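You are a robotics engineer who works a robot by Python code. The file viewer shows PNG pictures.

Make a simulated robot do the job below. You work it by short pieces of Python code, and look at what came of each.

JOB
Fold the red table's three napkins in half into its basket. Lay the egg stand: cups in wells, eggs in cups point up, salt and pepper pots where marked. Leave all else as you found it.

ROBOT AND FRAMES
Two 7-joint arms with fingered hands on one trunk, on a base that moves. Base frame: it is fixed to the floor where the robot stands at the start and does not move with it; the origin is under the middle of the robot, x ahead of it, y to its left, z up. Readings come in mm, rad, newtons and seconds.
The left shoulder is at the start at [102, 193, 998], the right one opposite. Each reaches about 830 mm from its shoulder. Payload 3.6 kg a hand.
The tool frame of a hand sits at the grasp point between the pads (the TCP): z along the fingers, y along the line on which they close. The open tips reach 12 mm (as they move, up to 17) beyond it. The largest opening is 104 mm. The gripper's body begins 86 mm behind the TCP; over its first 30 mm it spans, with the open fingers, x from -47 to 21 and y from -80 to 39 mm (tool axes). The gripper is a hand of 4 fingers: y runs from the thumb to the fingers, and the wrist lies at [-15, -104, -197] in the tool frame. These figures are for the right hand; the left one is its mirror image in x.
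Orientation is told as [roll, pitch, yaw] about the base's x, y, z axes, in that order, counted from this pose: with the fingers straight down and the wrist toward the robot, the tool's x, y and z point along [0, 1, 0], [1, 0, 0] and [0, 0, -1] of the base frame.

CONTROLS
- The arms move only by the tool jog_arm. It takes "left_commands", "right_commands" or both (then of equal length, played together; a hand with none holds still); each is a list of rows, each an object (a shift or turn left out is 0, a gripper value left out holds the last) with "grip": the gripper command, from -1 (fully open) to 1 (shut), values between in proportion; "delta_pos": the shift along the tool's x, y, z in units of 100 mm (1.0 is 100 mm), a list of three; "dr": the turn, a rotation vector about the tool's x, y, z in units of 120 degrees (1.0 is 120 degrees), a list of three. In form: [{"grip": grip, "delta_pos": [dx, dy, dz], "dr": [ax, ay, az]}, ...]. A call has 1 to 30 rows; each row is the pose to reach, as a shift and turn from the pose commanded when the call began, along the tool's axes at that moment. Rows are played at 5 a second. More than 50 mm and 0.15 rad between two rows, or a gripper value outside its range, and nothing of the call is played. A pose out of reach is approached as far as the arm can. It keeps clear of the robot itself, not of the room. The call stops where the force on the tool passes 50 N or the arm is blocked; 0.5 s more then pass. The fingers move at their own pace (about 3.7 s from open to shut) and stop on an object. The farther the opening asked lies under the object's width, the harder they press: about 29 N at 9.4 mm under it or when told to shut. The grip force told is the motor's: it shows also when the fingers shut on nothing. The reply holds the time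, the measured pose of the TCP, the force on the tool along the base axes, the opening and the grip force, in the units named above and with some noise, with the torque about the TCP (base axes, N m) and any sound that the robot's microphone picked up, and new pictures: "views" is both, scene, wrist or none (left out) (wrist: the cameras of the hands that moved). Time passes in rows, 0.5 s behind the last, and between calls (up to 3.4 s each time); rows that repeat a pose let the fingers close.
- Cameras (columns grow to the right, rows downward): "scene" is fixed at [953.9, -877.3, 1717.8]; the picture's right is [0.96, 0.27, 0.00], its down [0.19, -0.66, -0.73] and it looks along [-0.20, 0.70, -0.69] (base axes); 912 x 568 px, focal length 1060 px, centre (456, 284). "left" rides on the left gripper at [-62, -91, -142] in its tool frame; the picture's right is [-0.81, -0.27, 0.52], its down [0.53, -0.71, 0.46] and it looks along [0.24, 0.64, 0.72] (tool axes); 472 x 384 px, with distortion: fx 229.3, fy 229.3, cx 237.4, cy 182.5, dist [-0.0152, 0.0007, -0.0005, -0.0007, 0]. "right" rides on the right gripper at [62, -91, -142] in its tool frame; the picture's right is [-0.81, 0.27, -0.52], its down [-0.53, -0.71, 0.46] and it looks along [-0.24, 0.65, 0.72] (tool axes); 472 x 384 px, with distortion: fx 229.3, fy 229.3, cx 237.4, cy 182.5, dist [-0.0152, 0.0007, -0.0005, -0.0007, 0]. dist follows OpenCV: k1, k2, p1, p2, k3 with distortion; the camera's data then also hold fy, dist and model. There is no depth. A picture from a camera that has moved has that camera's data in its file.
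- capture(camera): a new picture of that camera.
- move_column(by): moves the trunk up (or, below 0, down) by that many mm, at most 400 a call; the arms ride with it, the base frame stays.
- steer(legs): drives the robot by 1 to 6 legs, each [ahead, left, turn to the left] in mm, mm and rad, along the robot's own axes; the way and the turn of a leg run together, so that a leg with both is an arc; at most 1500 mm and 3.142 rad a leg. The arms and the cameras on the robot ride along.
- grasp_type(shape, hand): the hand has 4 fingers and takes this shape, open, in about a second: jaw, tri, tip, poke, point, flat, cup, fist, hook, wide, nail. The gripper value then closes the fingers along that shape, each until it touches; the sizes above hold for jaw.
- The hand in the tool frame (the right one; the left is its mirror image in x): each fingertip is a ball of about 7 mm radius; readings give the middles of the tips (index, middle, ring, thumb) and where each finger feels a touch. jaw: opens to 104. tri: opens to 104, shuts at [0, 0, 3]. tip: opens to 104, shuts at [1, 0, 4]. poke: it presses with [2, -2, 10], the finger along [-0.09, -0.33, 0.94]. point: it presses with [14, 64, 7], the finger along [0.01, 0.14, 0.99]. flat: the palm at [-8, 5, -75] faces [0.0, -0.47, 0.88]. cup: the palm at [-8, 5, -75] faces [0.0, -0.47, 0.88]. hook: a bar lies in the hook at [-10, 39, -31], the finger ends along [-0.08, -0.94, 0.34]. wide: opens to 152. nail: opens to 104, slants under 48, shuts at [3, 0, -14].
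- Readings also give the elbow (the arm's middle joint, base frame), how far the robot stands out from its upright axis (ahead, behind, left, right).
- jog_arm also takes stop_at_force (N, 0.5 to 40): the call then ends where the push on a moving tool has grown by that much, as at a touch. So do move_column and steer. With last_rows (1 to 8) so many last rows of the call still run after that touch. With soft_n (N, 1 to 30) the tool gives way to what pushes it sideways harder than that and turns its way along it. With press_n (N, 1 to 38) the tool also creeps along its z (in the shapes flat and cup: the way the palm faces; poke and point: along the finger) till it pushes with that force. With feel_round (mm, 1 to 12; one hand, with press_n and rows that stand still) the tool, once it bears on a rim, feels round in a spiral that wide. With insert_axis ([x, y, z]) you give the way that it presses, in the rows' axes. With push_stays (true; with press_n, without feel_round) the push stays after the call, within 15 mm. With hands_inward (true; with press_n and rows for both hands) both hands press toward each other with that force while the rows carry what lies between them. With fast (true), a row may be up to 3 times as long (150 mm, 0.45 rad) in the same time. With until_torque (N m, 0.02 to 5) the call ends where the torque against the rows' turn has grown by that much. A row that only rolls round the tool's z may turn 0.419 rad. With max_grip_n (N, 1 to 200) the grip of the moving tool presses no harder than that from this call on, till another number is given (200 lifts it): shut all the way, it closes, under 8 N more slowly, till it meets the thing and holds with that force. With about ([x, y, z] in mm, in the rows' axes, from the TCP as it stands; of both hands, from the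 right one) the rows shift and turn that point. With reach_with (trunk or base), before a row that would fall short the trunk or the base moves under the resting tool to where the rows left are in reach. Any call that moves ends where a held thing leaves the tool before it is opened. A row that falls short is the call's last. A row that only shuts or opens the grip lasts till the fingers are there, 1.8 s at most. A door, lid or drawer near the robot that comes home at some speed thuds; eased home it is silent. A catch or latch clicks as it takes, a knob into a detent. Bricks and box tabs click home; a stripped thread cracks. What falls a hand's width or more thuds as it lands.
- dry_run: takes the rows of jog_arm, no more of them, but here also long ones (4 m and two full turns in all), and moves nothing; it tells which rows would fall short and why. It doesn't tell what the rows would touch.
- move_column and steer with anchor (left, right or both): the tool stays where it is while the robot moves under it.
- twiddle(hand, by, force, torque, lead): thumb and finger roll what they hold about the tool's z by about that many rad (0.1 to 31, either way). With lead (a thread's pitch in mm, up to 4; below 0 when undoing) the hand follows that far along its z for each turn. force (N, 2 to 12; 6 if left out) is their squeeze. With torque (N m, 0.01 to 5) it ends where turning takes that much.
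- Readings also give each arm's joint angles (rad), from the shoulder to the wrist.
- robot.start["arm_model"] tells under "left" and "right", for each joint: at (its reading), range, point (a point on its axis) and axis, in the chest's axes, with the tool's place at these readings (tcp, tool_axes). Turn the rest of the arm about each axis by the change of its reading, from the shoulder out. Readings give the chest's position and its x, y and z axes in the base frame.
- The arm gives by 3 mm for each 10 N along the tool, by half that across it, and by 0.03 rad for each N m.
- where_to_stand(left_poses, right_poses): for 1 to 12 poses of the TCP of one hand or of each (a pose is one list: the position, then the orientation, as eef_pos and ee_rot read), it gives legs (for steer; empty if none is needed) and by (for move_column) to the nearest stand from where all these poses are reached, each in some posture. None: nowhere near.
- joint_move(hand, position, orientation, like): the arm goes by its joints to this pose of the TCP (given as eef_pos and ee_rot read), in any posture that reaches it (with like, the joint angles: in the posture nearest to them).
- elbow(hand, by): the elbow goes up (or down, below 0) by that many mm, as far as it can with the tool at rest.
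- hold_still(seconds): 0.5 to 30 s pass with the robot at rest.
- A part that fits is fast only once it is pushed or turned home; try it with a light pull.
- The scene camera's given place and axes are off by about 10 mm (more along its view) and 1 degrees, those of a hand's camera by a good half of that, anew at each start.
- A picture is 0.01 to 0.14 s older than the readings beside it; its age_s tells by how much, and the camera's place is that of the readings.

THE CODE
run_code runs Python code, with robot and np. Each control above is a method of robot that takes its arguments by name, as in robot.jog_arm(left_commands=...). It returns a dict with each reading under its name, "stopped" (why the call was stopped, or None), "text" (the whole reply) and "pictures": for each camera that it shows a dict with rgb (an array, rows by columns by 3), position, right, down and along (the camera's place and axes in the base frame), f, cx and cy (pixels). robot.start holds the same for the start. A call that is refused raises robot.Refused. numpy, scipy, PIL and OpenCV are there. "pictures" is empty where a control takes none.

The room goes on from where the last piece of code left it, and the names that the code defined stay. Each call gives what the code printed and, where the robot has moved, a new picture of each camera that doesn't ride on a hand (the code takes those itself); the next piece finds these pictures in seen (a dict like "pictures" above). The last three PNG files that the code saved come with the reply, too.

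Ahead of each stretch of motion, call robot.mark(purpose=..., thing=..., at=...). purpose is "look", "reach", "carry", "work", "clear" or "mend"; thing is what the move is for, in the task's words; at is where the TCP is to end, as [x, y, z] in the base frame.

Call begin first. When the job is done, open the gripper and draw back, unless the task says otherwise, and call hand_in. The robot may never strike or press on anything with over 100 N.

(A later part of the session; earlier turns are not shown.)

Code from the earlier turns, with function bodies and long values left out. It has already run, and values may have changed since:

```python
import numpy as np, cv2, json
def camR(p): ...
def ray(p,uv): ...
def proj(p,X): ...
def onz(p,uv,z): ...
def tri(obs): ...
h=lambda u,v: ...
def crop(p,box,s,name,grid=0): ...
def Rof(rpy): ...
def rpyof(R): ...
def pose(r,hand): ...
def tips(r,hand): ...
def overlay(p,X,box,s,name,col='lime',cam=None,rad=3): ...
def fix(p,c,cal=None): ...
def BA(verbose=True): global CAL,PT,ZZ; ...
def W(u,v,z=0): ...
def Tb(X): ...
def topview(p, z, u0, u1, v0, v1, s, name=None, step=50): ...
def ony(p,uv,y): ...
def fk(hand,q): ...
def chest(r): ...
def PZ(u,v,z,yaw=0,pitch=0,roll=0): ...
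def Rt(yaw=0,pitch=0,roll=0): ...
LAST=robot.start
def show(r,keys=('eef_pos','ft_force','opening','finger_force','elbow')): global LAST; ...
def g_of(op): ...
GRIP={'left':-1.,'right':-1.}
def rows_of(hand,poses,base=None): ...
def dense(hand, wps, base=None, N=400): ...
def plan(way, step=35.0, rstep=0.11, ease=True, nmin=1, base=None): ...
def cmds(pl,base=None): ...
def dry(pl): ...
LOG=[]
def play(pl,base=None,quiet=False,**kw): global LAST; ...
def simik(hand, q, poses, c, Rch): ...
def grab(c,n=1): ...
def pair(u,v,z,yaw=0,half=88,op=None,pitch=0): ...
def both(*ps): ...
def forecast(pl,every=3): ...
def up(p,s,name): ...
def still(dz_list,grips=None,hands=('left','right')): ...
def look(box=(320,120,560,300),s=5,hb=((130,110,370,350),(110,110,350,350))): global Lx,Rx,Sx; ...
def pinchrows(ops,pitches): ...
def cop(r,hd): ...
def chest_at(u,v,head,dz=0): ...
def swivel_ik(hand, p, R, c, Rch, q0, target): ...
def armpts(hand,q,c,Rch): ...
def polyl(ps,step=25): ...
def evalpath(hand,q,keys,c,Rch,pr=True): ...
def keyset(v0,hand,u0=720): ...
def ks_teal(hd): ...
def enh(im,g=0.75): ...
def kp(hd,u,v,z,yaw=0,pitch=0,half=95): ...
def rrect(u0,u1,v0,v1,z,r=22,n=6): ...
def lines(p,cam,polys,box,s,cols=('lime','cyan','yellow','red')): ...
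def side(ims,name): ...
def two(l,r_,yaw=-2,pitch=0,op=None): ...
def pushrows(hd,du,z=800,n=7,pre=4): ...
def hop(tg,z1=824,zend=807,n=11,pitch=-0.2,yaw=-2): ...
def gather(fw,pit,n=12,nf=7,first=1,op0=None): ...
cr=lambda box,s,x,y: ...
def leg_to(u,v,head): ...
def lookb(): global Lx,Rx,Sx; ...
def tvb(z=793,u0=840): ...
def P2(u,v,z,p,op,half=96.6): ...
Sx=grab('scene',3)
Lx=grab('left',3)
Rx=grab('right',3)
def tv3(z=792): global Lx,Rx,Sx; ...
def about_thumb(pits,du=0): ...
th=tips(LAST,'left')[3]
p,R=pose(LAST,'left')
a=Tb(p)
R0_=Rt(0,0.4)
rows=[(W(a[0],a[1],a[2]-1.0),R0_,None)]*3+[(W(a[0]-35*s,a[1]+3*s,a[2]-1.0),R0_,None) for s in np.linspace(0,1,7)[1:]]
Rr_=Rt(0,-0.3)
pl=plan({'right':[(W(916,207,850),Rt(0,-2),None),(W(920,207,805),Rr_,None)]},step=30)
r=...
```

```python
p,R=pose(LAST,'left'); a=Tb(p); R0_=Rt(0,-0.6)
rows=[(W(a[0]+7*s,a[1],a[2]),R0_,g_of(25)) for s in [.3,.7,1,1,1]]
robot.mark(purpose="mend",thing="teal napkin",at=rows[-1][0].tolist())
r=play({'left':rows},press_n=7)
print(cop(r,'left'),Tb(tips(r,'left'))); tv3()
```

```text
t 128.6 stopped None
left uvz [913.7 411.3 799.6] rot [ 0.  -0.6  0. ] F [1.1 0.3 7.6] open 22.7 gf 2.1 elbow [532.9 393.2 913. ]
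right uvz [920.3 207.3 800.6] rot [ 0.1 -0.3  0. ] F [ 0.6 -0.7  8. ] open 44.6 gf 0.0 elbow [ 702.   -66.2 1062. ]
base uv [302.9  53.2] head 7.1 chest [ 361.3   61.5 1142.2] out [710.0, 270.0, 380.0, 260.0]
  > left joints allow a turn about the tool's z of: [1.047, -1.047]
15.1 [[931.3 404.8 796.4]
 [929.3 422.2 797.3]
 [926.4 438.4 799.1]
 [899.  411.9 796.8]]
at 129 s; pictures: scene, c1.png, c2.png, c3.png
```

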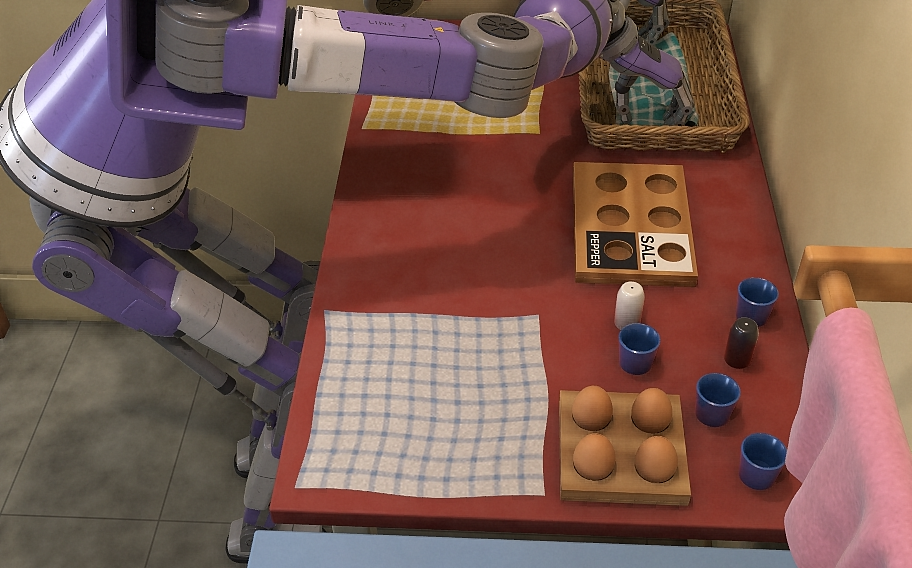

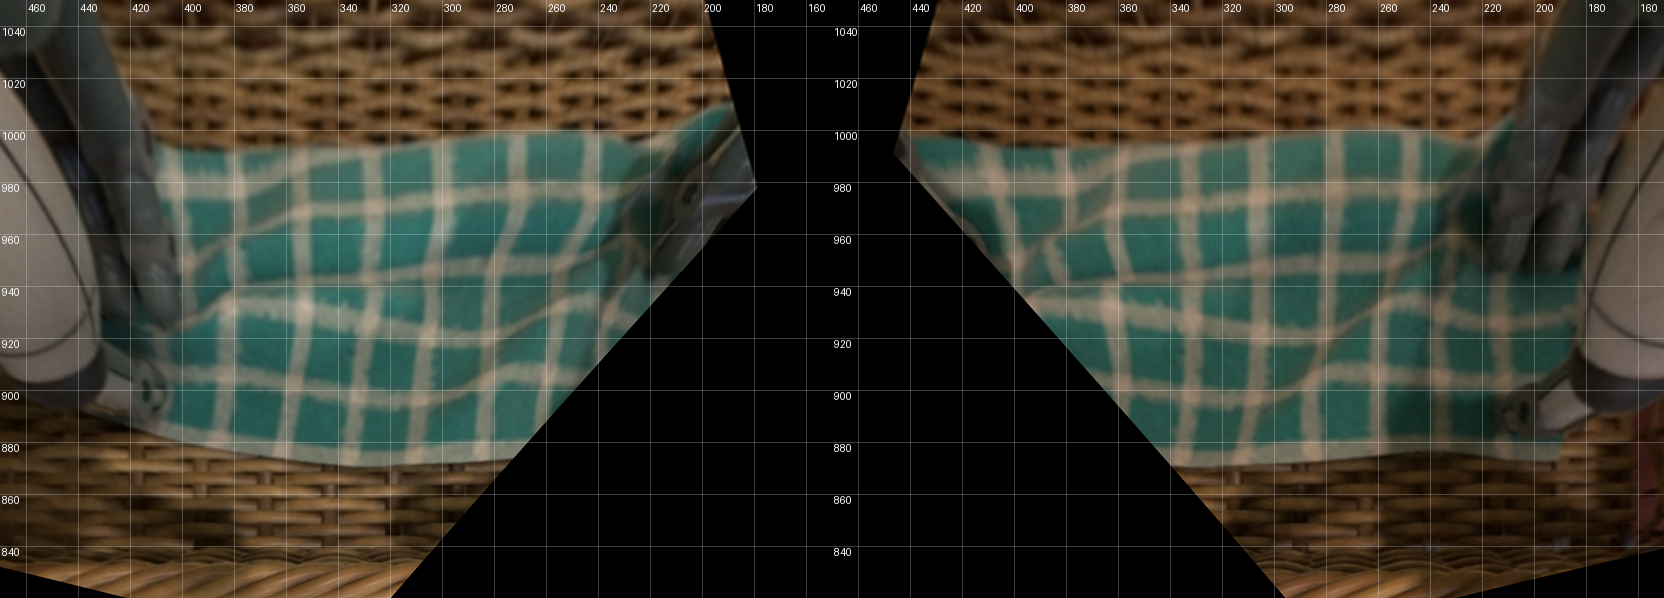

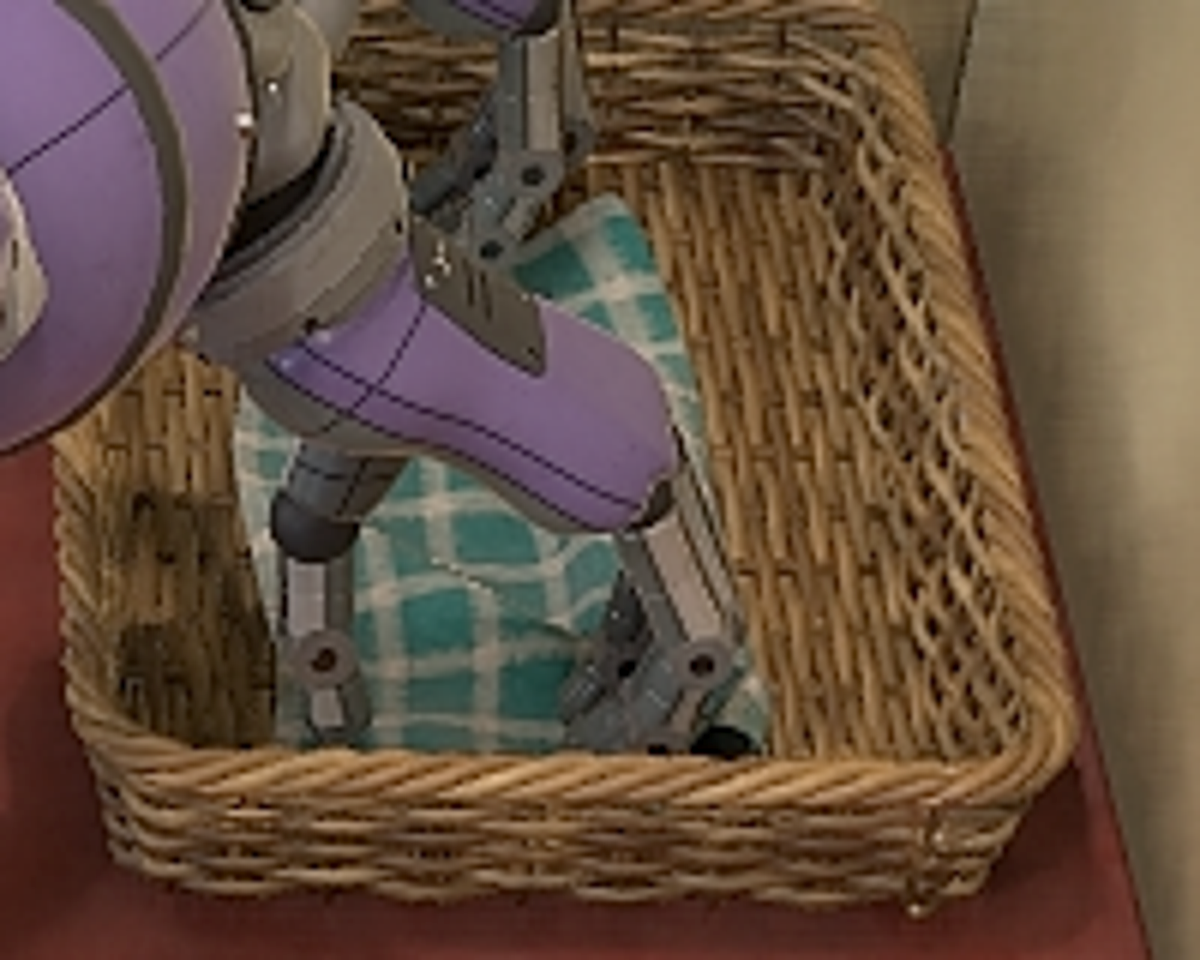

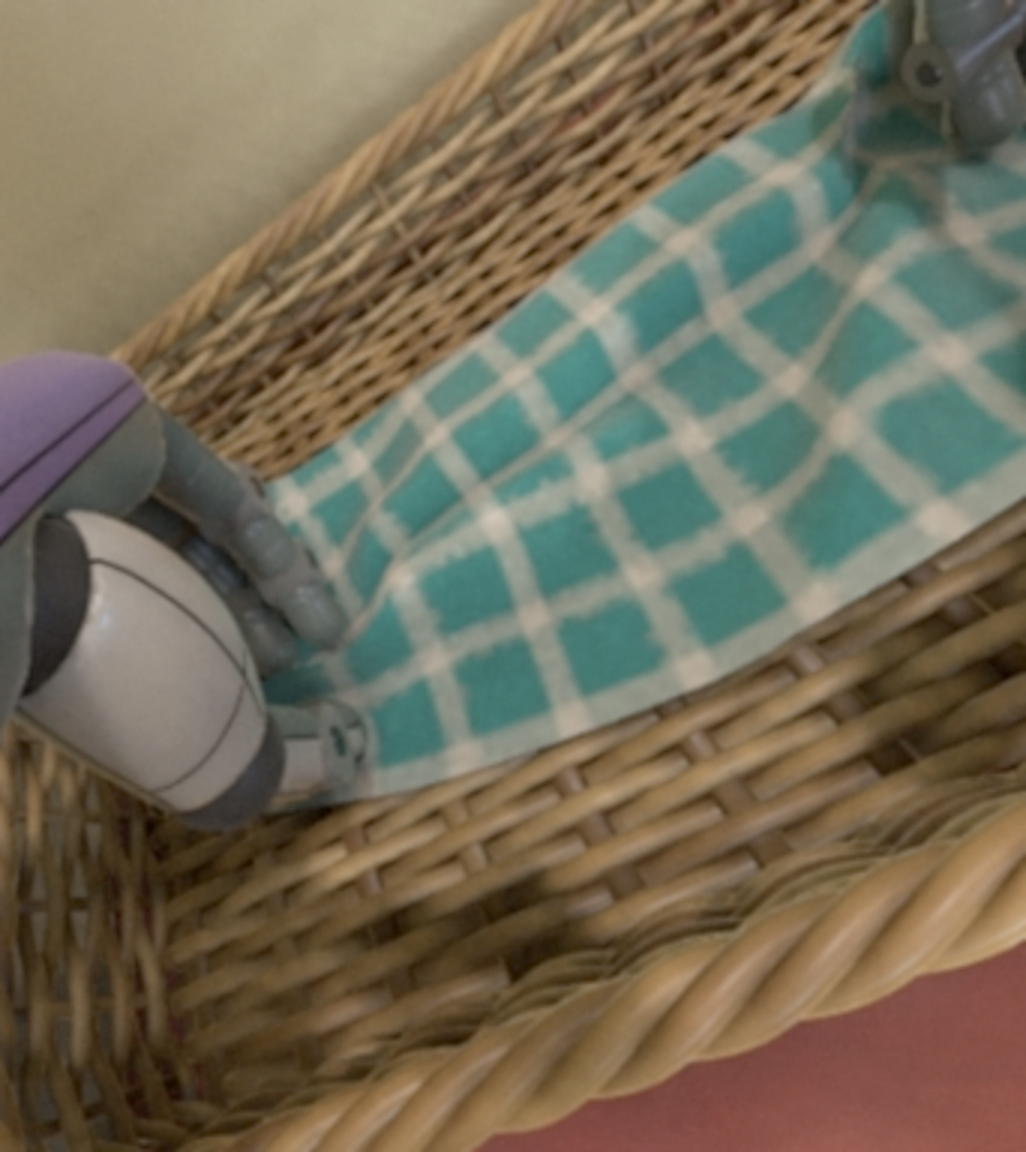

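```python
p,R=pose(LAST,'left'); a=Tb(p)
rows=[(W(a[0]+1,a[1],a[2]+1),Rt(0,-4),g_of(25))]
for s in np.linspace(0,1,17)[1:]:
    op=25+79*s; yt=op/2+7.0
    rows.append((W(897+yt,a[1],a[2]+np.interp(s,[0,1],[1.0,3.0])),Rt(0,np.interp(s,[0,.3,1],[-4.2,-3.4,-3.3])),g_of(op)))
rows+=[rows[-1]]
robot.mark(purpose="mend",thing="teal napkin",at=rows[-1][0].tolist())
r=play({'left':rows},press_n=7)
print(cop(r,'left'),Tb(tips(r,'left'))); tv3()
```

```text
t 132.8 stopped None
left uvz [954.3 411.5 798.8] rot [ 0.1 -2.3  0.3] F [-1.6  0.3  6.4] open 94.0 gf 0.1 elbow [563.1 381.8 933. ]
right uvz [920.3 207.6 800.7] rot [ 0.1 -0.3  0. ] F [ 1.4 -0.2  7.6] open 44.3 gf 0.1 elbow [ 702.   -66.2 1062. ]
base uv [302.9  53.2] head 7.1 chest [ 361.3   61.6 1142.2] out [770.0, 270.0, 360.0, 260.0]
  > left joints allow a turn about the tool's z of: [0.698, -0.873]
-60.1 [[1012.7  405.9  797.9]
 [1013.6  422.7  797.1]
 [1013.4  439.8  801.7]
 [ 893.4  410.4  796.2]]
at 136 s; pictures: scene, c1.png, c2.png, c3.png
```

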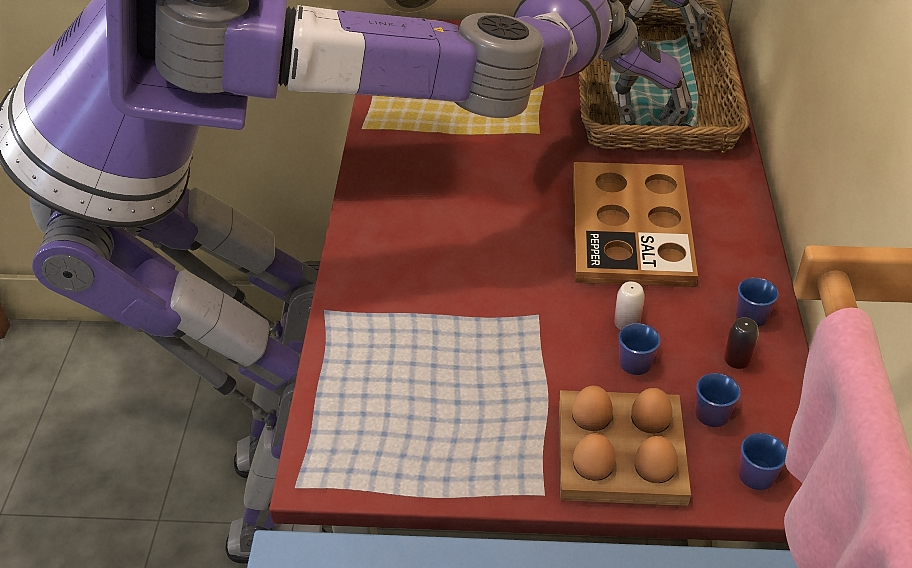

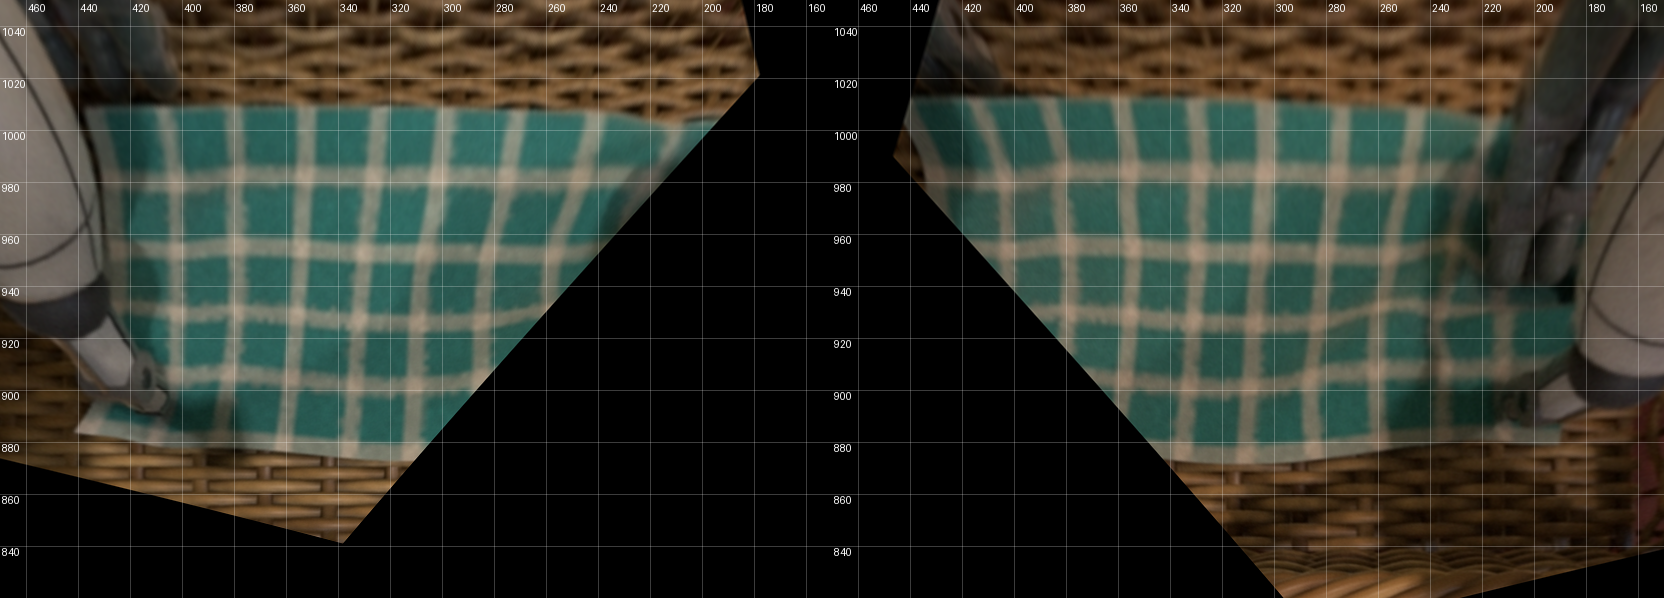

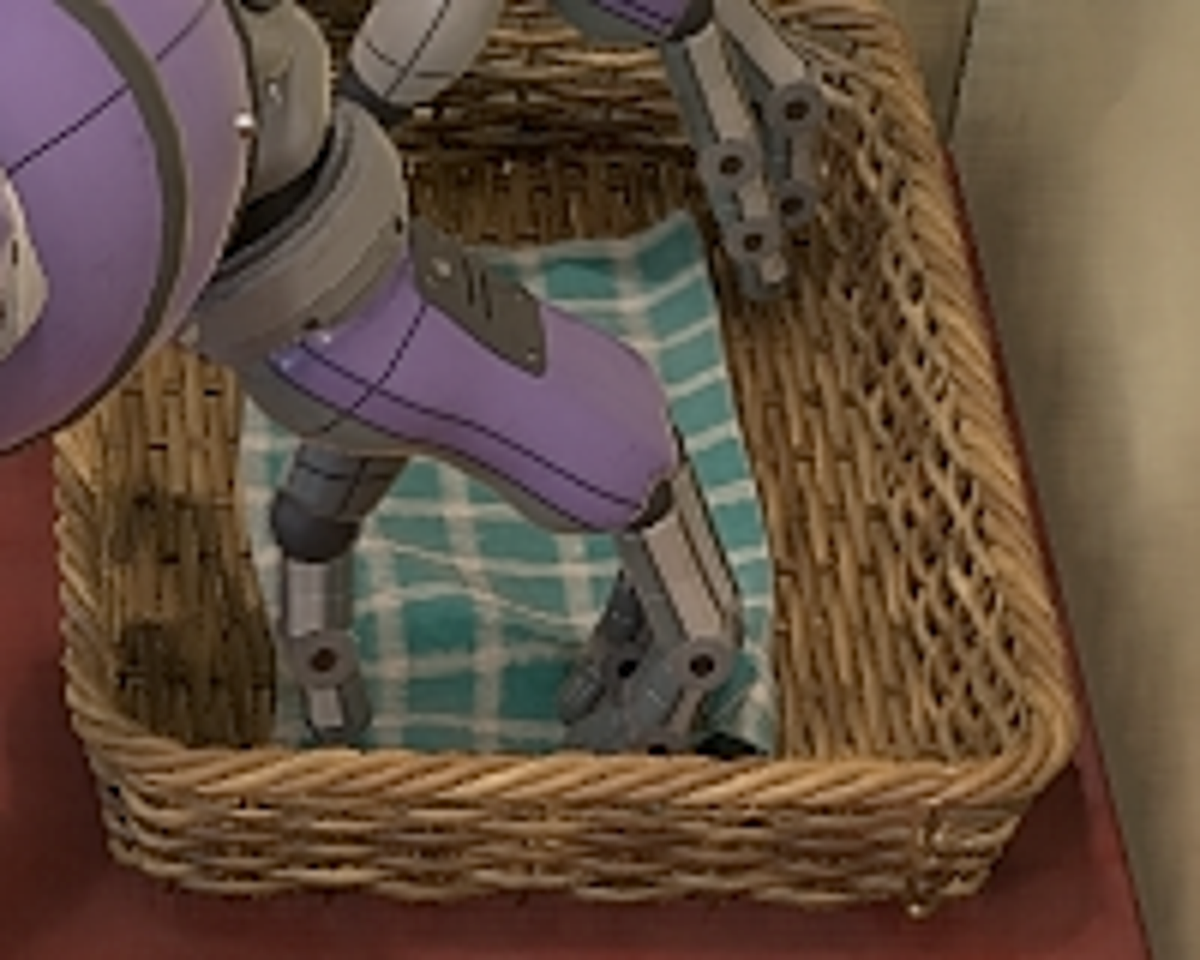

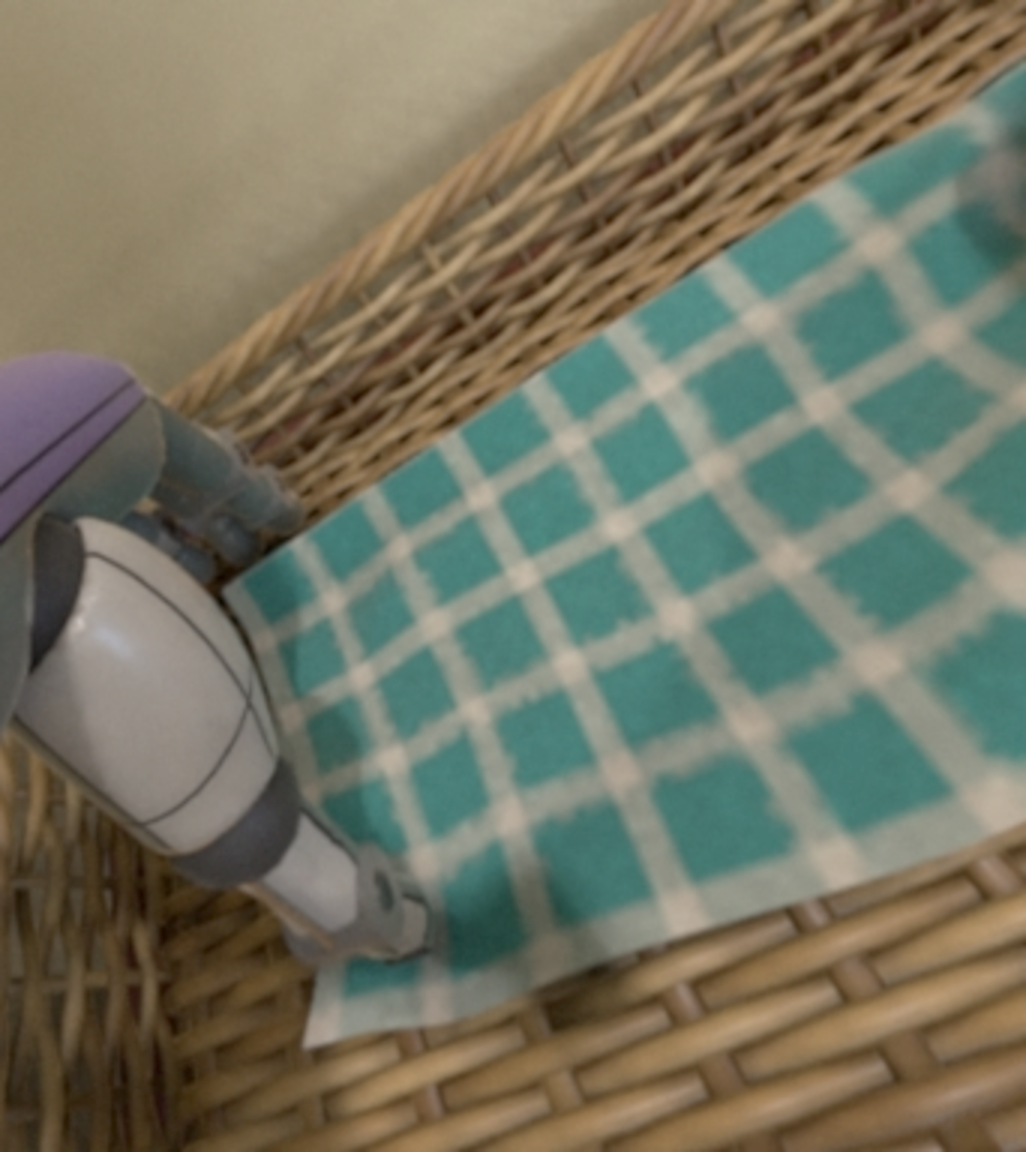

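```python
c,Rch=chest(LAST)
def keysY(hd,v,pp=0):
    K=[(930,v,860,-4),(860,v,895,-5),(760,v,890,-4),(660,v,850,-1),(635,v,792,-1),(650,v,850,-3+pp),(690,v,900,-5+pp),(745,v,928,-6+pp),(786,v-4,934,-6+pp),(850,v-6,927,-6),(915,v-6,890,-6),(958,v-6,848,-7),(995,v-6,816,-8)]
    return [pose(LAST,hd)]+[(W(*k[:3]),Rt(0,k[3])) for k in K]
for hd,v in(('left',413),('right',225)):
    q=evalpath(hd,LAST[hd+'_joint angles'],keysY(hd,v),c,Rch)
```

```text
left to [930. 413. 860.] elbow [549. 398. 932.] maxv el/fore/wr 398.0 415.0 428.0 minz 931.0 d 496.0 margin 0.64 err 0.2
  left to [860. 413. 895.] elbow [505. 420. 912.] maxv el/fore/wr 420.0 424.0 428.0 minz 912.0 d 424.0 margin 0.45 err 0.2
  left to [760. 413. 890.] elbow [427. 434. 885.] maxv el/fore/wr 434.0 431.0 428.0 minz 885.0 d 340.0 margin 0.34 err 0.1
  left to [660. 413. 850.] elbow [325. 418. 866.] maxv el/fore/wr 434.0 431.0 428.0 minz 866.0 d 277.0 margin 0.13 err 0.1
  left to [635. 413. 792.] elbow [272. 383. 858.] maxv el/fore/wr 418.0 423.0 428.0 minz 858.0 d 284.0 margin 0.13 err 0.1
  left to [650. 413. 850.] elbow [308. 410. 864.] maxv el/fore/wr 410.0 420.0 428.0 minz 858.0 d 266.0 margin 0.09 err 0.1
  left to [690. 413. 900.] elbow [368. 439. 879.] maxv el/fore/wr 439.0 433.0 428.0 minz 864.0 d 279.0 margin 0.09 err 0.2
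  left to [745. 413. 928.] elbow [427. 451. 899.] maxv el/fore/wr 451.0 438.0 428.0 minz 879.0 d 318.0 margin 0.14 err 0.2
  left to [786. 409. 934.] elbow [463. 448. 910.] maxv el/fore/wr 451.0 438.0 428.0 minz 899.0 d 351.0 margin 0.27 err 0.1
  left to [850. 407. 927.] elbow [506. 435. 924.] maxv el/fore/wr 448.0 435.0 424.0 minz 910.0 d 407.0 margin 0.3 err 0.2
  left to [915. 407. 890.] elbow [538. 413. 933.] maxv el/fore/wr 435.0 428.0 422.0 minz 924.0 d 470.0 margin 0.4 err 0.2
  left to [958. 407. 848.] elbow [558. 395. 938.] maxv el/fore/wr 413.0 418.0 422.0 minz 933.0 d 514.0 margin 0.59 err 0.2
  left to [995. 407. 816.] elbow [581. 377. 954.] maxv el/fore/wr 395.0 410.0 422.0 minz 938.0 d 553.0 margin 0.73 err 0.1
  right to [930. 225. 860.] elbow [ 704.  -55. 1092.] maxv el/fore/wr -55.0 91.0 210.0 minz 1062.0 d 537.0 margin 0.38 err 0.0
  right to [860. 225. 895.] elbow [ 710.  -77. 1110.] maxv el/fore/wr -55.0 91.0 210.0 minz 1092.0 d 479.0 margin 0.38 err 0.2
  right to [760. 225. 890.] elbow [ 709.  -71. 1103.] maxv el/fore/wr -71.0 84.0 210.0 minz 1103.0 d 417.0 margin 0.27 err 0.1
  right to [660. 225. 850.] elbow [ 696.  -41. 1066.] maxv el/fore/wr -41.0 97.0 210.0 minz 1066.0 d 379.0 margin 0.11 err 0.0
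  right to [635. 225. 792.] elbow [ 683.  -30. 1032.] maxv el/fore/wr -30.0 102.0 210.0 minz 1032.0 d 388.0 margin 0.11 err 0.0
  right to [650. 225. 850.] elbow [ 693.  -32. 1064.] maxv el/fore/wr -30.0 102.0 210.0 minz 1032.0 d 374.0 margin 0.07 err 0.0
  right to [690. 225. 900.] elbow [ 703.  -46. 1098.] maxv el/fore/wr -32.0 101.0 210.0 minz 1064.0 d 379.0 margin 0.07 err 0.0
  right to [745. 225. 928.] elbow [ 709.  -66. 1120.] maxv el/fore/wr -46.0 95.0 210.0 minz 1098.0 d 402.0 margin 0.08 err 0.0
  right to [786. 221. 934.] elbow [ 712.  -79. 1125.] maxv el/fore/wr -66.0 86.0 210.0 minz 1120.0 d 423.0 margin 0.17 err 0.0
  right to [850. 219. 927.] elbow [ 712.  -85. 1124.] maxv el/fore/wr -79.0 78.0 206.0 minz 1124.0 d 463.0 margin 0.26 err 0.1
  right to [915. 219. 890.] elbow [ 709.  -72. 1104.] maxv el/fore/wr -72.0 80.0 204.0 minz 1104.0 d 514.0 margin 0.43 err 0.1
  right to [958. 219. 848.] elbow [ 701.  -50. 1081.] maxv el/fore/wr -50.0 89.0 204.0 minz 1081.0 d 551.0 margin 0.37 err 0.2
  right to [995. 219. 816.] elbow [ 686.  -15. 1062.] maxv el/fore/wr -15.0 106.0 204.0 minz 1062.0 d 584.0 margin 0.25 err 0.0
at 136 s; pictures: none, as the robot has not moved
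```

```python
K=keysY('left',413)
q=evalpath('left',LAST['left_joint angles'],K[:3],c,Rch,pr=False)
print(np.array(armpts('left',q,c,Rch)).round())
for tv in (380,350,330):
    q2=swivel_ik('left',K[2][0],K[2][1],c,Rch,q,W(500,tv,880))
    print(tv,armpts('left',q2,c,Rch)[1].round(),q2.round(2))
    evalpath('left',q2,K[2:],c,Rch)
```

```text
[[ 355.  255. 1132.]
 [ 505.  420.  912.]
 [ 634.  424. 1006.]
 [ 739.  428. 1082.]]
380 [520. 383. 899.] [ 1.1  0.3  0.1  1.8  0.4 -1.6 -0.1]
  left to [760. 413. 890.] elbow [451. 390. 866.] maxv el/fore/wr 390.0 411.0 428.0 minz 866.0 d 340.0 margin 0.23 err 0.2
  left to [660. 413. 850.] elbow [355. 371. 841.] maxv el/fore/wr 390.0 411.0 428.0 minz 841.0 d 277.0 margin 0.13 err 0.1
  left to [635. 413. 792.] elbow [299. 336. 834.] maxv el/fore/wr 371.0 402.0 428.0 minz 834.0 d 284.0 margin 0.13 err 0.1
  left to [650. 413. 850.] elbow [339. 364. 839.] maxv el/fore/wr 364.0 399.0 428.0 minz 834.0 d 266.0 margin 0.09 err 0.1
  left to [690. 413. 900.] elbow [401. 393. 854.] maxv el/fore/wr 393.0 412.0 428.0 minz 839.0 d 279.0 margin 0.09 err 0.1
  left to [745. 413. 928.] elbow [456. 405. 876.] maxv el/fore/wr 405.0 418.0 428.0 minz 854.0 d 318.0 margin 0.14 err 0.1
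  left to [786. 409. 934.] elbow [486. 404. 890.] maxv el/fore/wr 405.0 418.0 428.0 minz 876.0 d 351.0 margin 0.14 err 0.1
  left to [850. 407. 927.] elbow [522. 396. 908.] maxv el/fore/wr 404.0 415.0 424.0 minz 890.0 d 407.0 margin 0.18 err 0.1
  left to [915. 407. 890.] elbow [549. 381. 921.] maxv el/fore/wr 396.0 410.0 422.0 minz 908.0 d 470.0 margin 0.31 err 0.1
  left to [958. 407. 848.] elbow [565. 368. 929.] maxv el/fore/wr 381.0 404.0 422.0 minz 921.0 d 514.0 margin 0.52 err 0.2
  left to [995. 407. 816.] elbow [586. 358. 948.] maxv el/fore/wr 368.0 398.0 422.0 minz 929.0 d 553.0 margin 0.64 err 0.1
350 [529. 361. 894.] [ 1.1  0.2  0.2  1.8  0.4 -1.7 -0.2]
  left to [760. 413. 890.] elbow [466. 363. 860.] maxv el/fore/wr 363.0 399.0 428.0 minz 860.0 d 340.0 margin 0.17 err 0.1
  left to [660. 413. 850.] elbow [376. 343. 832.] maxv el/fore/wr 363.0 399.0 428.0 minz 832.0 d 277.0 margin 0.13 err 0.0
  left to [635. 413. 792.] elbow [320. 308. 825.] maxv el/fore/wr 343.0 390.0 428.0 minz 825.0 d 284.0 margin 0.13 err 0.1
  left to [650. 413. 850.] elbow [361. 337. 830.] maxv el/fore/wr 337.0 387.0 428.0 minz 825.0 d 266.0 margin 0.09 err 0.1
  left to [690. 413. 900.] elbow [422. 365. 846.] maxv el/fore/wr 365.0 400.0 428.0 minz 830.0 d 279.0 margin 0.07 err 0.1
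  left to [745. 413. 928.] elbow [473. 378. 869.] maxv el/fore/wr 378.0 405.0 428.0 minz 846.0 d 318.0 margin 0.07 err 0.1
  left to [786. 409. 934.] elbow [500. 378. 883.] maxv el/fore/wr 378.0 405.0 428.0 minz 869.0 d 351.0 margin 0.08 err 0.0
  left to [850. 407. 927.] elbow [533. 372. 902.] maxv el/fore/wr 378.0 403.0 424.0 minz 883.0 d 407.0 margin 0.13 err 0.1
  left to [915. 407. 890.] elbow [556. 361. 917.] maxv el/fore/wr 372.0 399.0 422.0 minz 902.0 d 470.0 margin 0.27 err 0.1
  left to [958. 407. 848.] elbow [570. 351. 926.] maxv el/fore/wr 361.0 394.0 422.0 minz 917.0 d 514.0 margin 0.49 err 0.1
  left to [995. 407. 816.] elbow [590. 345. 946.] maxv el/fore/wr 351.0 390.0 422.0 minz 926.0 d 553.0 margin 0.59 err 0.1
330 [536. 345. 893.] [ 1.1  0.2  0.2  1.8  0.3 -1.7 -0.3]
  left to [760. 413. 890.] elbow [476. 345. 858.] maxv el/fore/wr 346.0 391.0 428.0 minz 858.0 d 340.0 margin 0.14 err 0.1
  left to [660. 413. 850.] elbow [390. 325. 829.] maxv el/fore/wr 345.0 391.0 428.0 minz 829.0 d 277.0 margin 0.1 err 0.0
  left to [635. 413. 792.] elbow [334. 290. 821.] maxv el/fore/wr 325.0 382.0 428.0 minz 821.0 d 284.0 margin 0.1 err 0.1
  left to [650. 413. 850.] elbow [376. 319. 826.] maxv el/fore/wr 319.0 379.0 428.0 minz 821.0 d 266.0 margin 0.09 err 0.1
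  left to [690. 413. 900.] elbow [436. 347. 844.] maxv el/fore/wr 347.0 392.0 428.0 minz 826.0 d 279.0 margin 0.03 err 0.1
  left to [745. 413. 928.] elbow [485. 360. 867.] maxv el/fore/wr 360.0 397.0 428.0 minz 844.0 d 318.0 margin 0.03 err 0.1
  left to [786. 409. 934.] elbow [510. 360. 881.] maxv el/fore/wr 360.0 397.0 428.0 minz 867.0 d 351.0 margin 0.04 err 0.0
  left to [850. 407. 927.] elbow [540. 355. 900.] maxv el/fore/wr 360.0 395.0 424.0 minz 881.0 d 407.0 margin 0.1 err 0.1
  left to [915. 407. 890.] elbow [561. 347. 915.] maxv el/fore/wr 355.0 392.0 422.0 minz 900.0 d 470.0 margin 0.24 err 0.1
  left to [958. 407. 848.] elbow [574. 340. 925.] maxv el/fore/wr 347.0 388.0 422.0 minz 915.0 d 514.0 margin 0.48 err 0.1
  left to [995. 407. 816.] elbow [592. 337. 945.] maxv el/fore/wr 340.0 385.0 422.0 minz 925.0 d 553.0 margin 0.56 err 0.1
at 136 s; pictures: none, as the robot has not moved
```

```python
def keysY2(v):
    K=[(935,v-2,835,-3),(905,v-4,880,-6),(800,v-2,885,-7),(680,v,850,-3),(635,v,792,-1),(660,v,845,-6),(708,v-2,895,-10),(765,v-4,926,-12),(810,v-6,934,-11),(860,v-6,925,-8),(915,v-6,892,-7),(958,v-6,850,-7),(995,v-6,818,-8)]
    return [(W(*k[:3]),Rt(0,k[3])) for k in K]
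K=[pose(LAST,'left')]+keysY2(413)
q=evalpath('left',LAST['left_joint angles'],K[:3],c,Rch)
for tv in (390,380,370,360,340):
    q2=swivel_ik('left',K[2][0],K[2][1],c,Rch,q,W(530,tv,900)); print(tv,armpts('left',q2,c,Rch)[1].round(1))
q2=swivel_ik('left',K[2][0],K[2][1],c,Rch,q,W(530,368,900))
evalpath('left',q2,K[2:],c,Rch)
evalpath('right',LAST['right_joint angles'],[pose(LAST,'right')]+keysY2(224),c,Rch)
```

```text
left to [935. 411. 835.] elbow [550. 392. 929.] maxv el/fore/wr 392.0 411.0 426.0 minz 929.0 d 507.0 margin 0.7 err 0.2
  left to [905. 409. 880.] elbow [530. 406. 921.] maxv el/fore/wr 406.0 416.0 426.0 minz 921.0 d 463.0 margin 0.57 err 0.2
390 [536.4 387.7 914.1]
380 [539.1 379.8 911.7]
370 [542.  371.9 909.8]
360 [544.9 363.9 908.2]
340 [551.1 347.4 906.1]
  left to [800. 411. 885.] elbow [468. 380. 868.] maxv el/fore/wr 380.0 405.0 426.0 minz 868.0 d 366.0 margin 0.34 err 0.2
  left to [680. 413. 850.] elbow [365. 370. 841.] maxv el/fore/wr 380.0 406.0 428.0 minz 841.0 d 287.0 margin 0.17 err 0.1
  left to [635. 413. 792.] elbow [299. 337. 835.] maxv el/fore/wr 370.0 402.0 428.0 minz 835.0 d 284.0 margin 0.15 err 0.2
  left to [660. 413. 845.] elbow [333. 356. 836.] maxv el/fore/wr 356.0 396.0 428.0 minz 835.0 d 270.0 margin 0.1 err 0.1
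  left to [708. 411. 895.] elbow [394. 379. 847.] maxv el/fore/wr 379.0 405.0 428.0 minz 836.0 d 282.0 margin 0.1 err 0.1
  left to [765. 409. 926.] elbow [451. 390. 866.] maxv el/fore/wr 390.0 409.0 426.0 minz 847.0 d 318.0 margin 0.15 err 0.1
  left to [810. 407. 934.] elbow [488. 392. 884.] maxv el/fore/wr 392.0 409.0 424.0 minz 866.0 d 358.0 margin 0.27 err 0.1
  left to [860. 407. 925.] elbow [524. 389. 905.] maxv el/fore/wr 392.0 409.0 422.0 minz 884.0 d 411.0 margin 0.3 err 0.1
  left to [915. 407. 892.] elbow [548. 377. 918.] maxv el/fore/wr 389.0 407.0 422.0 minz 905.0 d 467.0 margin 0.36 err 0.2
  left to [958. 407. 850.] elbow [566. 365. 929.] maxv el/fore/wr 377.0 402.0 422.0 minz 918.0 d 514.0 margin 0.53 err 0.2
  left to [995. 407. 818.] elbow [587. 355. 948.] maxv el/fore/wr 365.0 396.0 422.0 minz 929.0 d 552.0 margin 0.64 err 0.1
  right to [935. 222. 835.] elbow [ 701.  -52. 1079.] maxv el/fore/wr -52.0 91.0 207.0 minz 1062.0 d 546.0 margin 0.37 err 0.0
  right to [905. 220. 880.] elbow [ 709.  -73. 1102.] maxv el/fore/wr -52.0 91.0 207.0 minz 1079.0 d 508.0 margin 0.37 err 0.2
  right to [800. 222. 885.] elbow [ 710.  -78. 1102.] maxv el/fore/wr -73.0 80.0 207.0 minz 1102.0 d 435.0 margin 0.35 err 0.2
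  right to [680. 224. 850.] elbow [ 698.  -47. 1067.] maxv el/fore/wr -47.0 94.0 209.0 minz 1067.0 d 385.0 margin 0.13 err 0.1
  right to [635. 224. 792.] elbow [ 682.  -32. 1028.] maxv el/fore/wr -32.0 100.0 209.0 minz 1028.0 d 387.0 margin 0.13 err 0.0
  right to [660. 224. 845.] elbow [ 692.  -33. 1060.] maxv el/fore/wr -32.0 100.0 209.0 minz 1028.0 d 376.0 margin 0.06 err 0.0
  right to [708. 222. 895.] elbow [ 703.  -49. 1096.] maxv el/fore/wr -33.0 100.0 209.0 minz 1060.0 d 379.0 margin 0.06 err 0.0
  right to [765. 220. 926.] elbow [ 710.  -70. 1121.] maxv el/fore/wr -49.0 92.0 207.0 minz 1096.0 d 400.0 margin 0.08 err 0.0
  right to [810. 218. 934.] elbow [ 712.  -83. 1128.] maxv el/fore/wr -70.0 81.0 205.0 minz 1121.0 d 426.0 margin 0.18 err 0.0
  right to [860. 218. 925.] elbow [ 712.  -86. 1124.] maxv el/fore/wr -83.0 74.0 203.0 minz 1124.0 d 466.0 margin 0.3 err 0.1
  right to [915. 218. 892.] elbow [ 710.  -74. 1106.] maxv el/fore/wr -74.0 78.0 203.0 minz 1106.0 d 511.0 margin 0.45 err 0.2
  right to [958. 218. 850.] elbow [ 702.  -52. 1083.] maxv el/fore/wr -52.0 88.0 203.0 minz 1083.0 d 550.0 margin 0.37 err 0.1
  right to [995. 218. 818.] elbow [ 687.  -17. 1064.] maxv el/fore/wr -17.0 104.0 203.0 minz 1064.0 d 583.0 margin 0.25 err 0.2
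at 136 s; pictures: none, as the robot has not moved
```

```python
robot.mark(purpose="clear",thing="teal napkin",at=W(905,409,880).tolist())
aL=Tb(pose(LAST,'left')[0]); aR=Tb(pose(LAST,'right')[0]); GRIP['left']=-1.
g54=g_of(54)
pl=plan({'left':[(W(aL[0],aL[1],815),Rt(0,-3),-1.),(W(950,411,838),Rt(0,-4),g_of(96)),(W(905,409,880),Rt(0,-6),g54)],
         'right':[(W(aR[0],aR[1],815),Rt(0,-1),None),(W(919,210,838),Rt(0,-3),None),(W(905,220,880),Rt(0,-6),g54)]},step=22)
r=play(pl)
if not r['stopped']:
    r=robot.elbow(hand='left',by=-11); LOG.append(r); show(r)
tv3()
```

```text
t 137.9 stopped None
left uvz [905.  408.7 876.8] rot [ 0.2 -6.8 -0.1] F [ 0.2  0.1 -0.2] open 54.5 gf 0.1 elbow [526.7 406.  917. ]
right uvz [905.  219.7 875.8] rot [-0.1 -6.   0.3] F [ 0.5 -0.6  0.3] open 52.9 gf 0.0 elbow [ 710.6  -73.4 1101. ]
base uv [302.9  53.2] head 7.1 chest [ 362.3   62.  1142.1] out [700.0, 270.0, 390.0, 260.0]
  > left joints allow a turn about the tool's z of: [1.571, -0.873]
  > right joints allow a turn about the tool's z of: [0.873, -1.047]
t 138.5 stopped None
left uvz [905.9 408.4 876.9] rot [ 0.1 -6.8 -0.1] F [ 0.4  0.  -0.5] open 54.0 gf 0.0 elbow [534.2 385.6 911. ]
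right uvz [905.4 219.1 875.5] rot [-0.1 -5.9  0.1] F [ 0.5 -0.5  0.5] open 52.9 gf 0.0 elbow [ 709.6  -73.2 1101. ]
base uv [302.9  53.2] head 7.1 chest [ 362.3   61.6 1143.1] out [710.0, 270.0, 370.0, 260.0]
at 139 s; pictures: scene, c1.png, c2.png, c3.png
```

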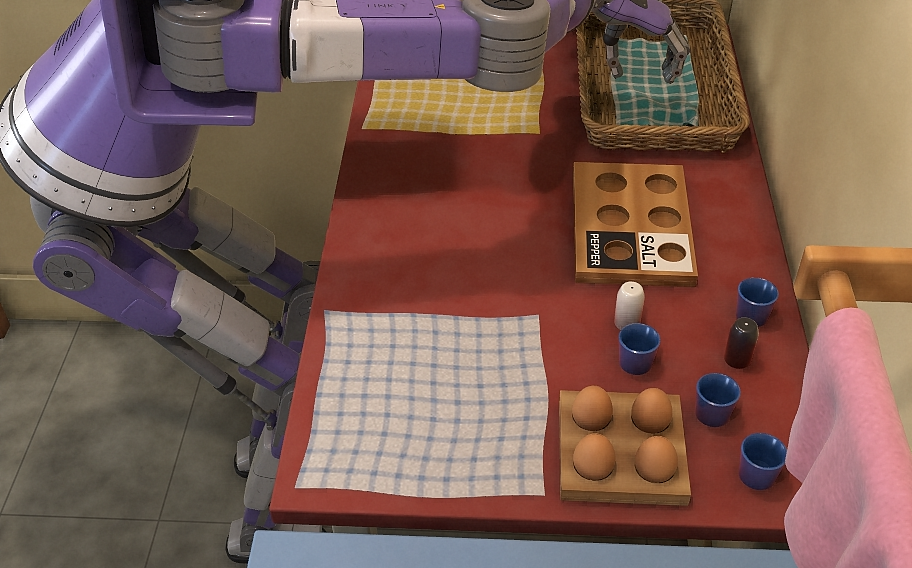

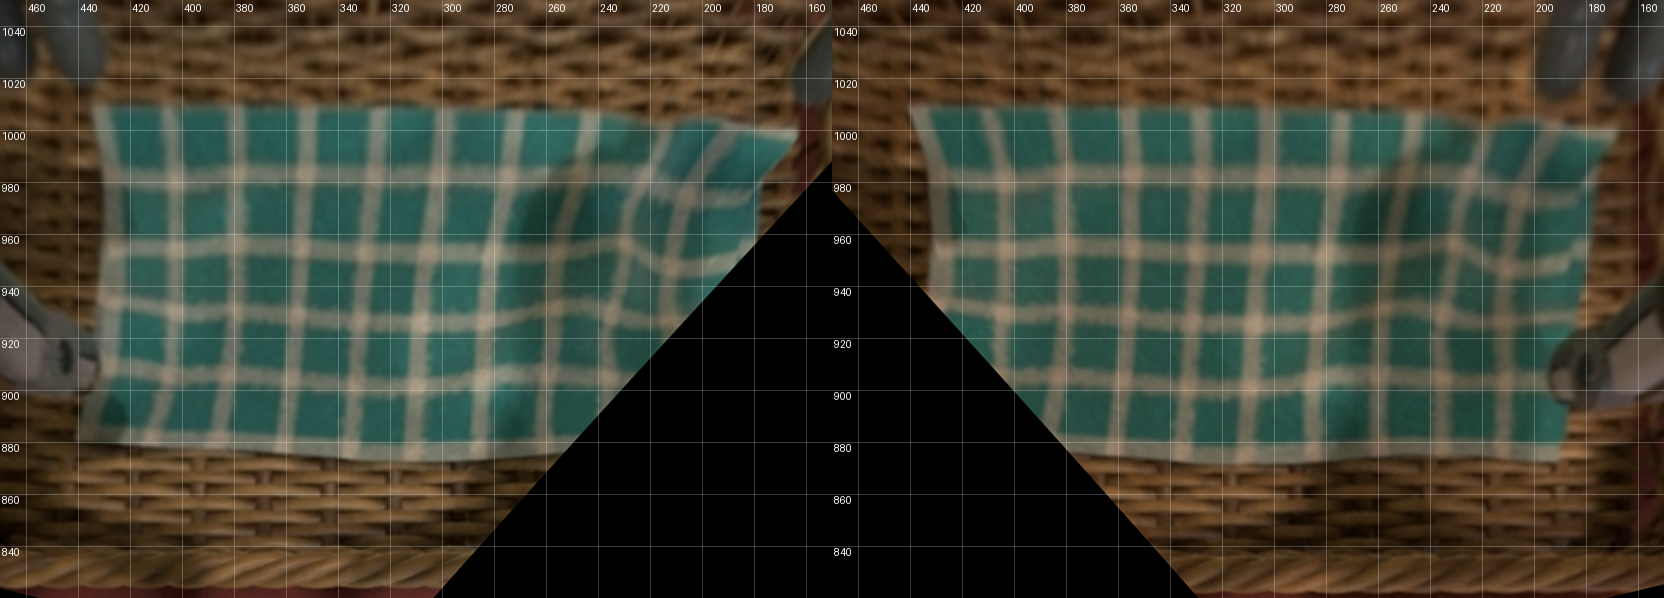

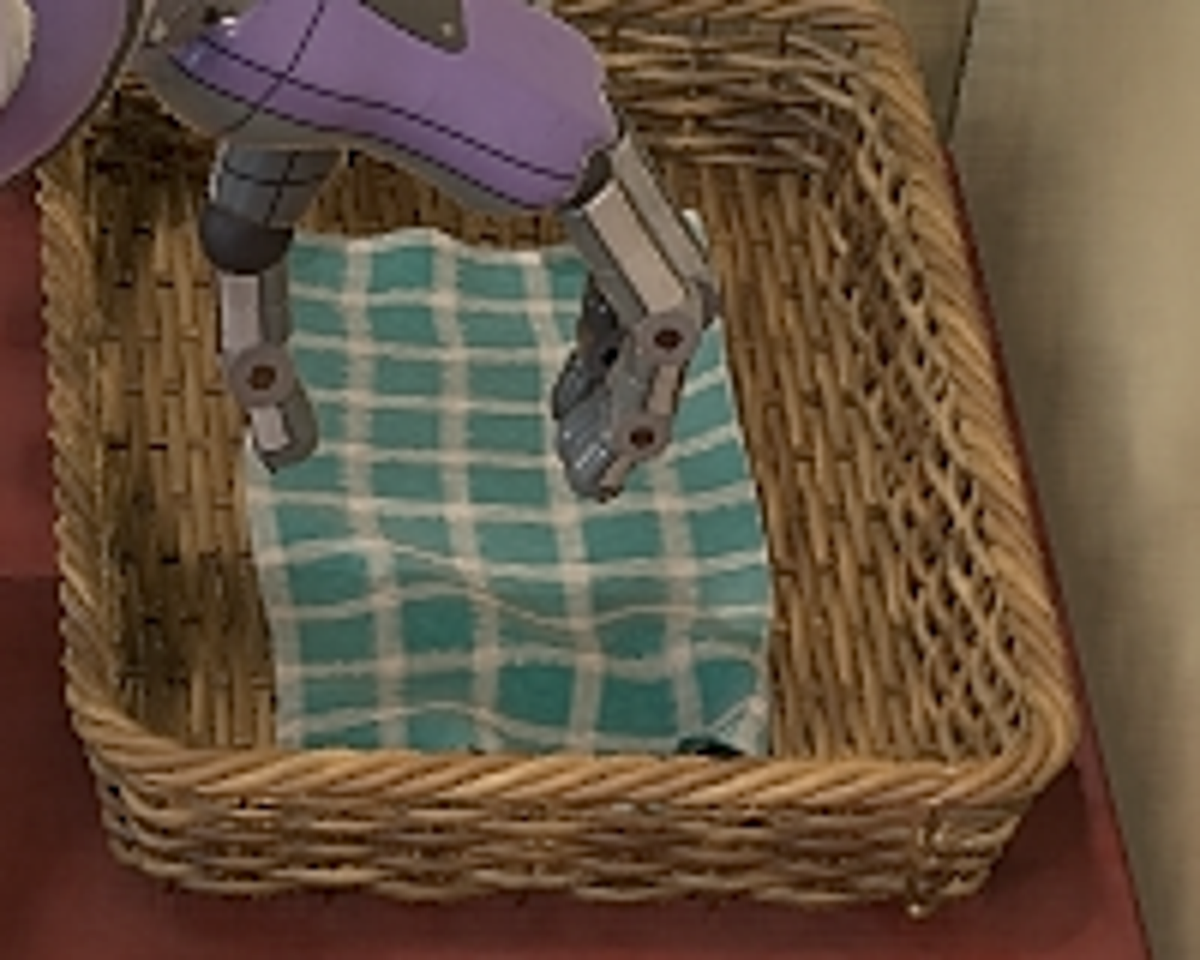

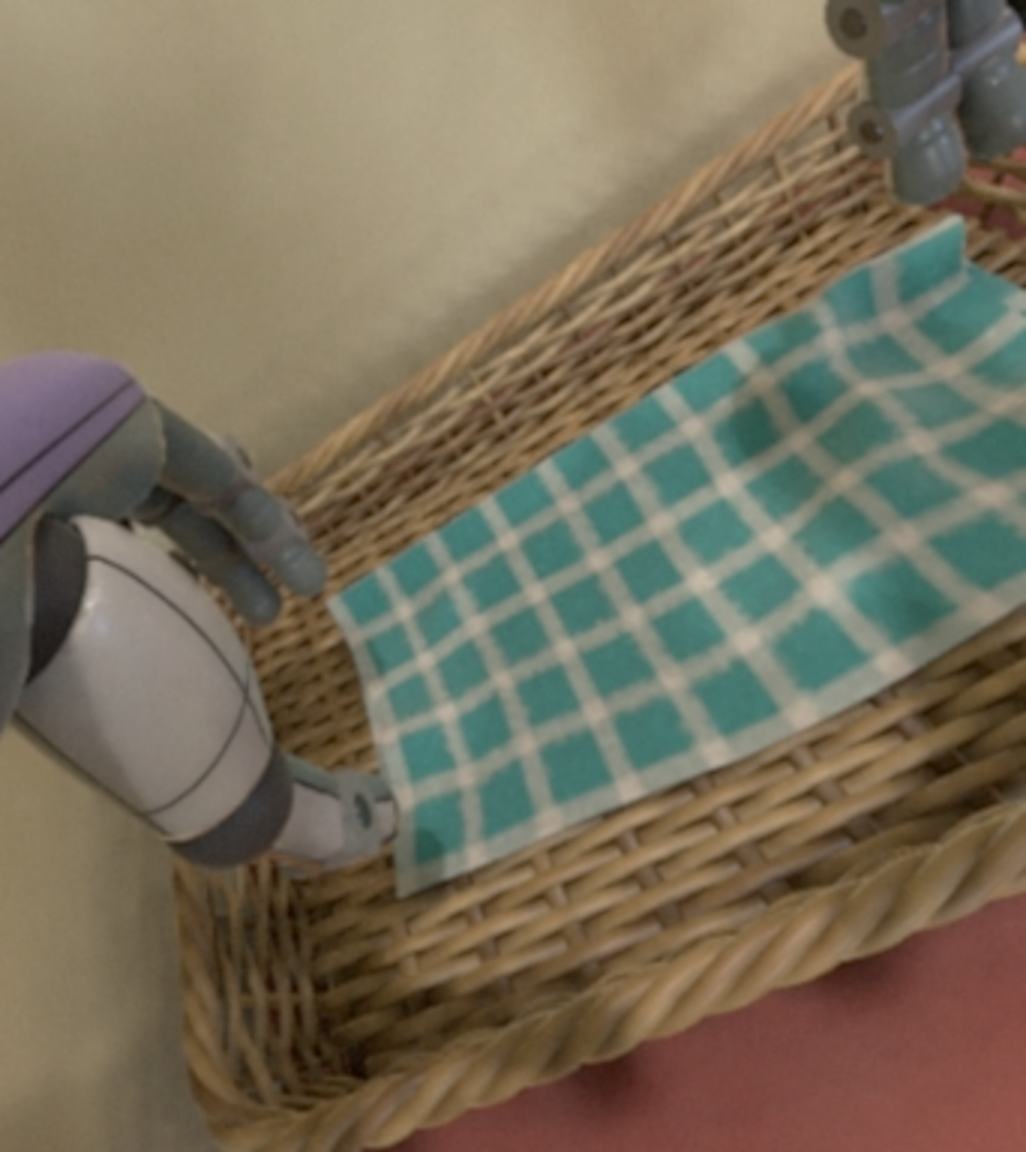

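```python
robot.mark(purpose="reach",thing="yellow napkin",at=W(635,413,792).tolist())
pl=plan(both(two((800,411,882),(800,222,882),0,-7,54),two((690,413,856),(690,224,856),0,-3,54),two((638,413,822),(638,225,822),0,-1,54)),step=38)
forecast(pl); dry(pl)
r=play(pl)
def tvn(u0,u1,v0,v1,z=781,s=2.6,g=1.0):
    global Sx,Lx,Rx
    Lx=grab('left',3);Rx=grab('right',3)
    side([topview(fix(Lx,'left'),z,u0,u1,v0,v1,s,None,20),topview(fix(Rx,'right'),z,u0,u1,v0,v1,s,None,20)],'c1.png')
tvn(490,790,165,475)
```

```text
left elbow [[522, 388, 903], [448, 401, 871], [367, 396, 854], [302, 373, 848], [302, 373, 848]] err 0.2 q [0.31, 0.36, 0.49, 2.4, 0.68, -1.63, -0.13]
right elbow [[711, -78, 1103], [710, -76, 1100], [701, -52, 1074], [688, -31, 1044], [688, -31, 1044]] err 0.1 q [1.83, -0.1, -1.79, 1.98, -2.43, 1.91, -0.97]
dry: 10 rows every row is in reach
left fingertips at the last pose, as now bent (base frame): [[557.0, 554.0, 819.0], [553.0, 570.0, 819.0], [550.0, 587.0, 823.0], [489.0, 544.0, 819.0]]
right fingertips at the last pose, as now bent (base frame): [[599.0, 383.0, 818.0], [602.0, 366.0, 819.0], [606.0, 351.0, 821.0], [533.0, 361.0, 819.0]]
t 141.0 stopped None
left uvz [636.9 414.2 822.7] rot [-0.2 -1.1 -0.3] F [ 0.2  0.5 -0.1] open 54.0 gf 0.1 elbow [305.1 369.8 845. ]
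right uvz [637.4 226.4 821.4] rot [ 0.3 -1.3 -0.2] F [ 0.5 -0.4  0.6] open 52.9 gf 0.1 elbow [ 683.1  -33.9 1028. ]
base uv [302.9  53.2] head 7.1 chest [ 362.2   61.9 1142.4] out [440.0, 270.0, 410.0, 260.0]
  > left joints allow a turn about the tool's z of: [3.84, -0.698]
  > right joints allow a turn about the tool's z of: [4.363, -1.745]
at 141 s; pictures: scene, c1.png
```

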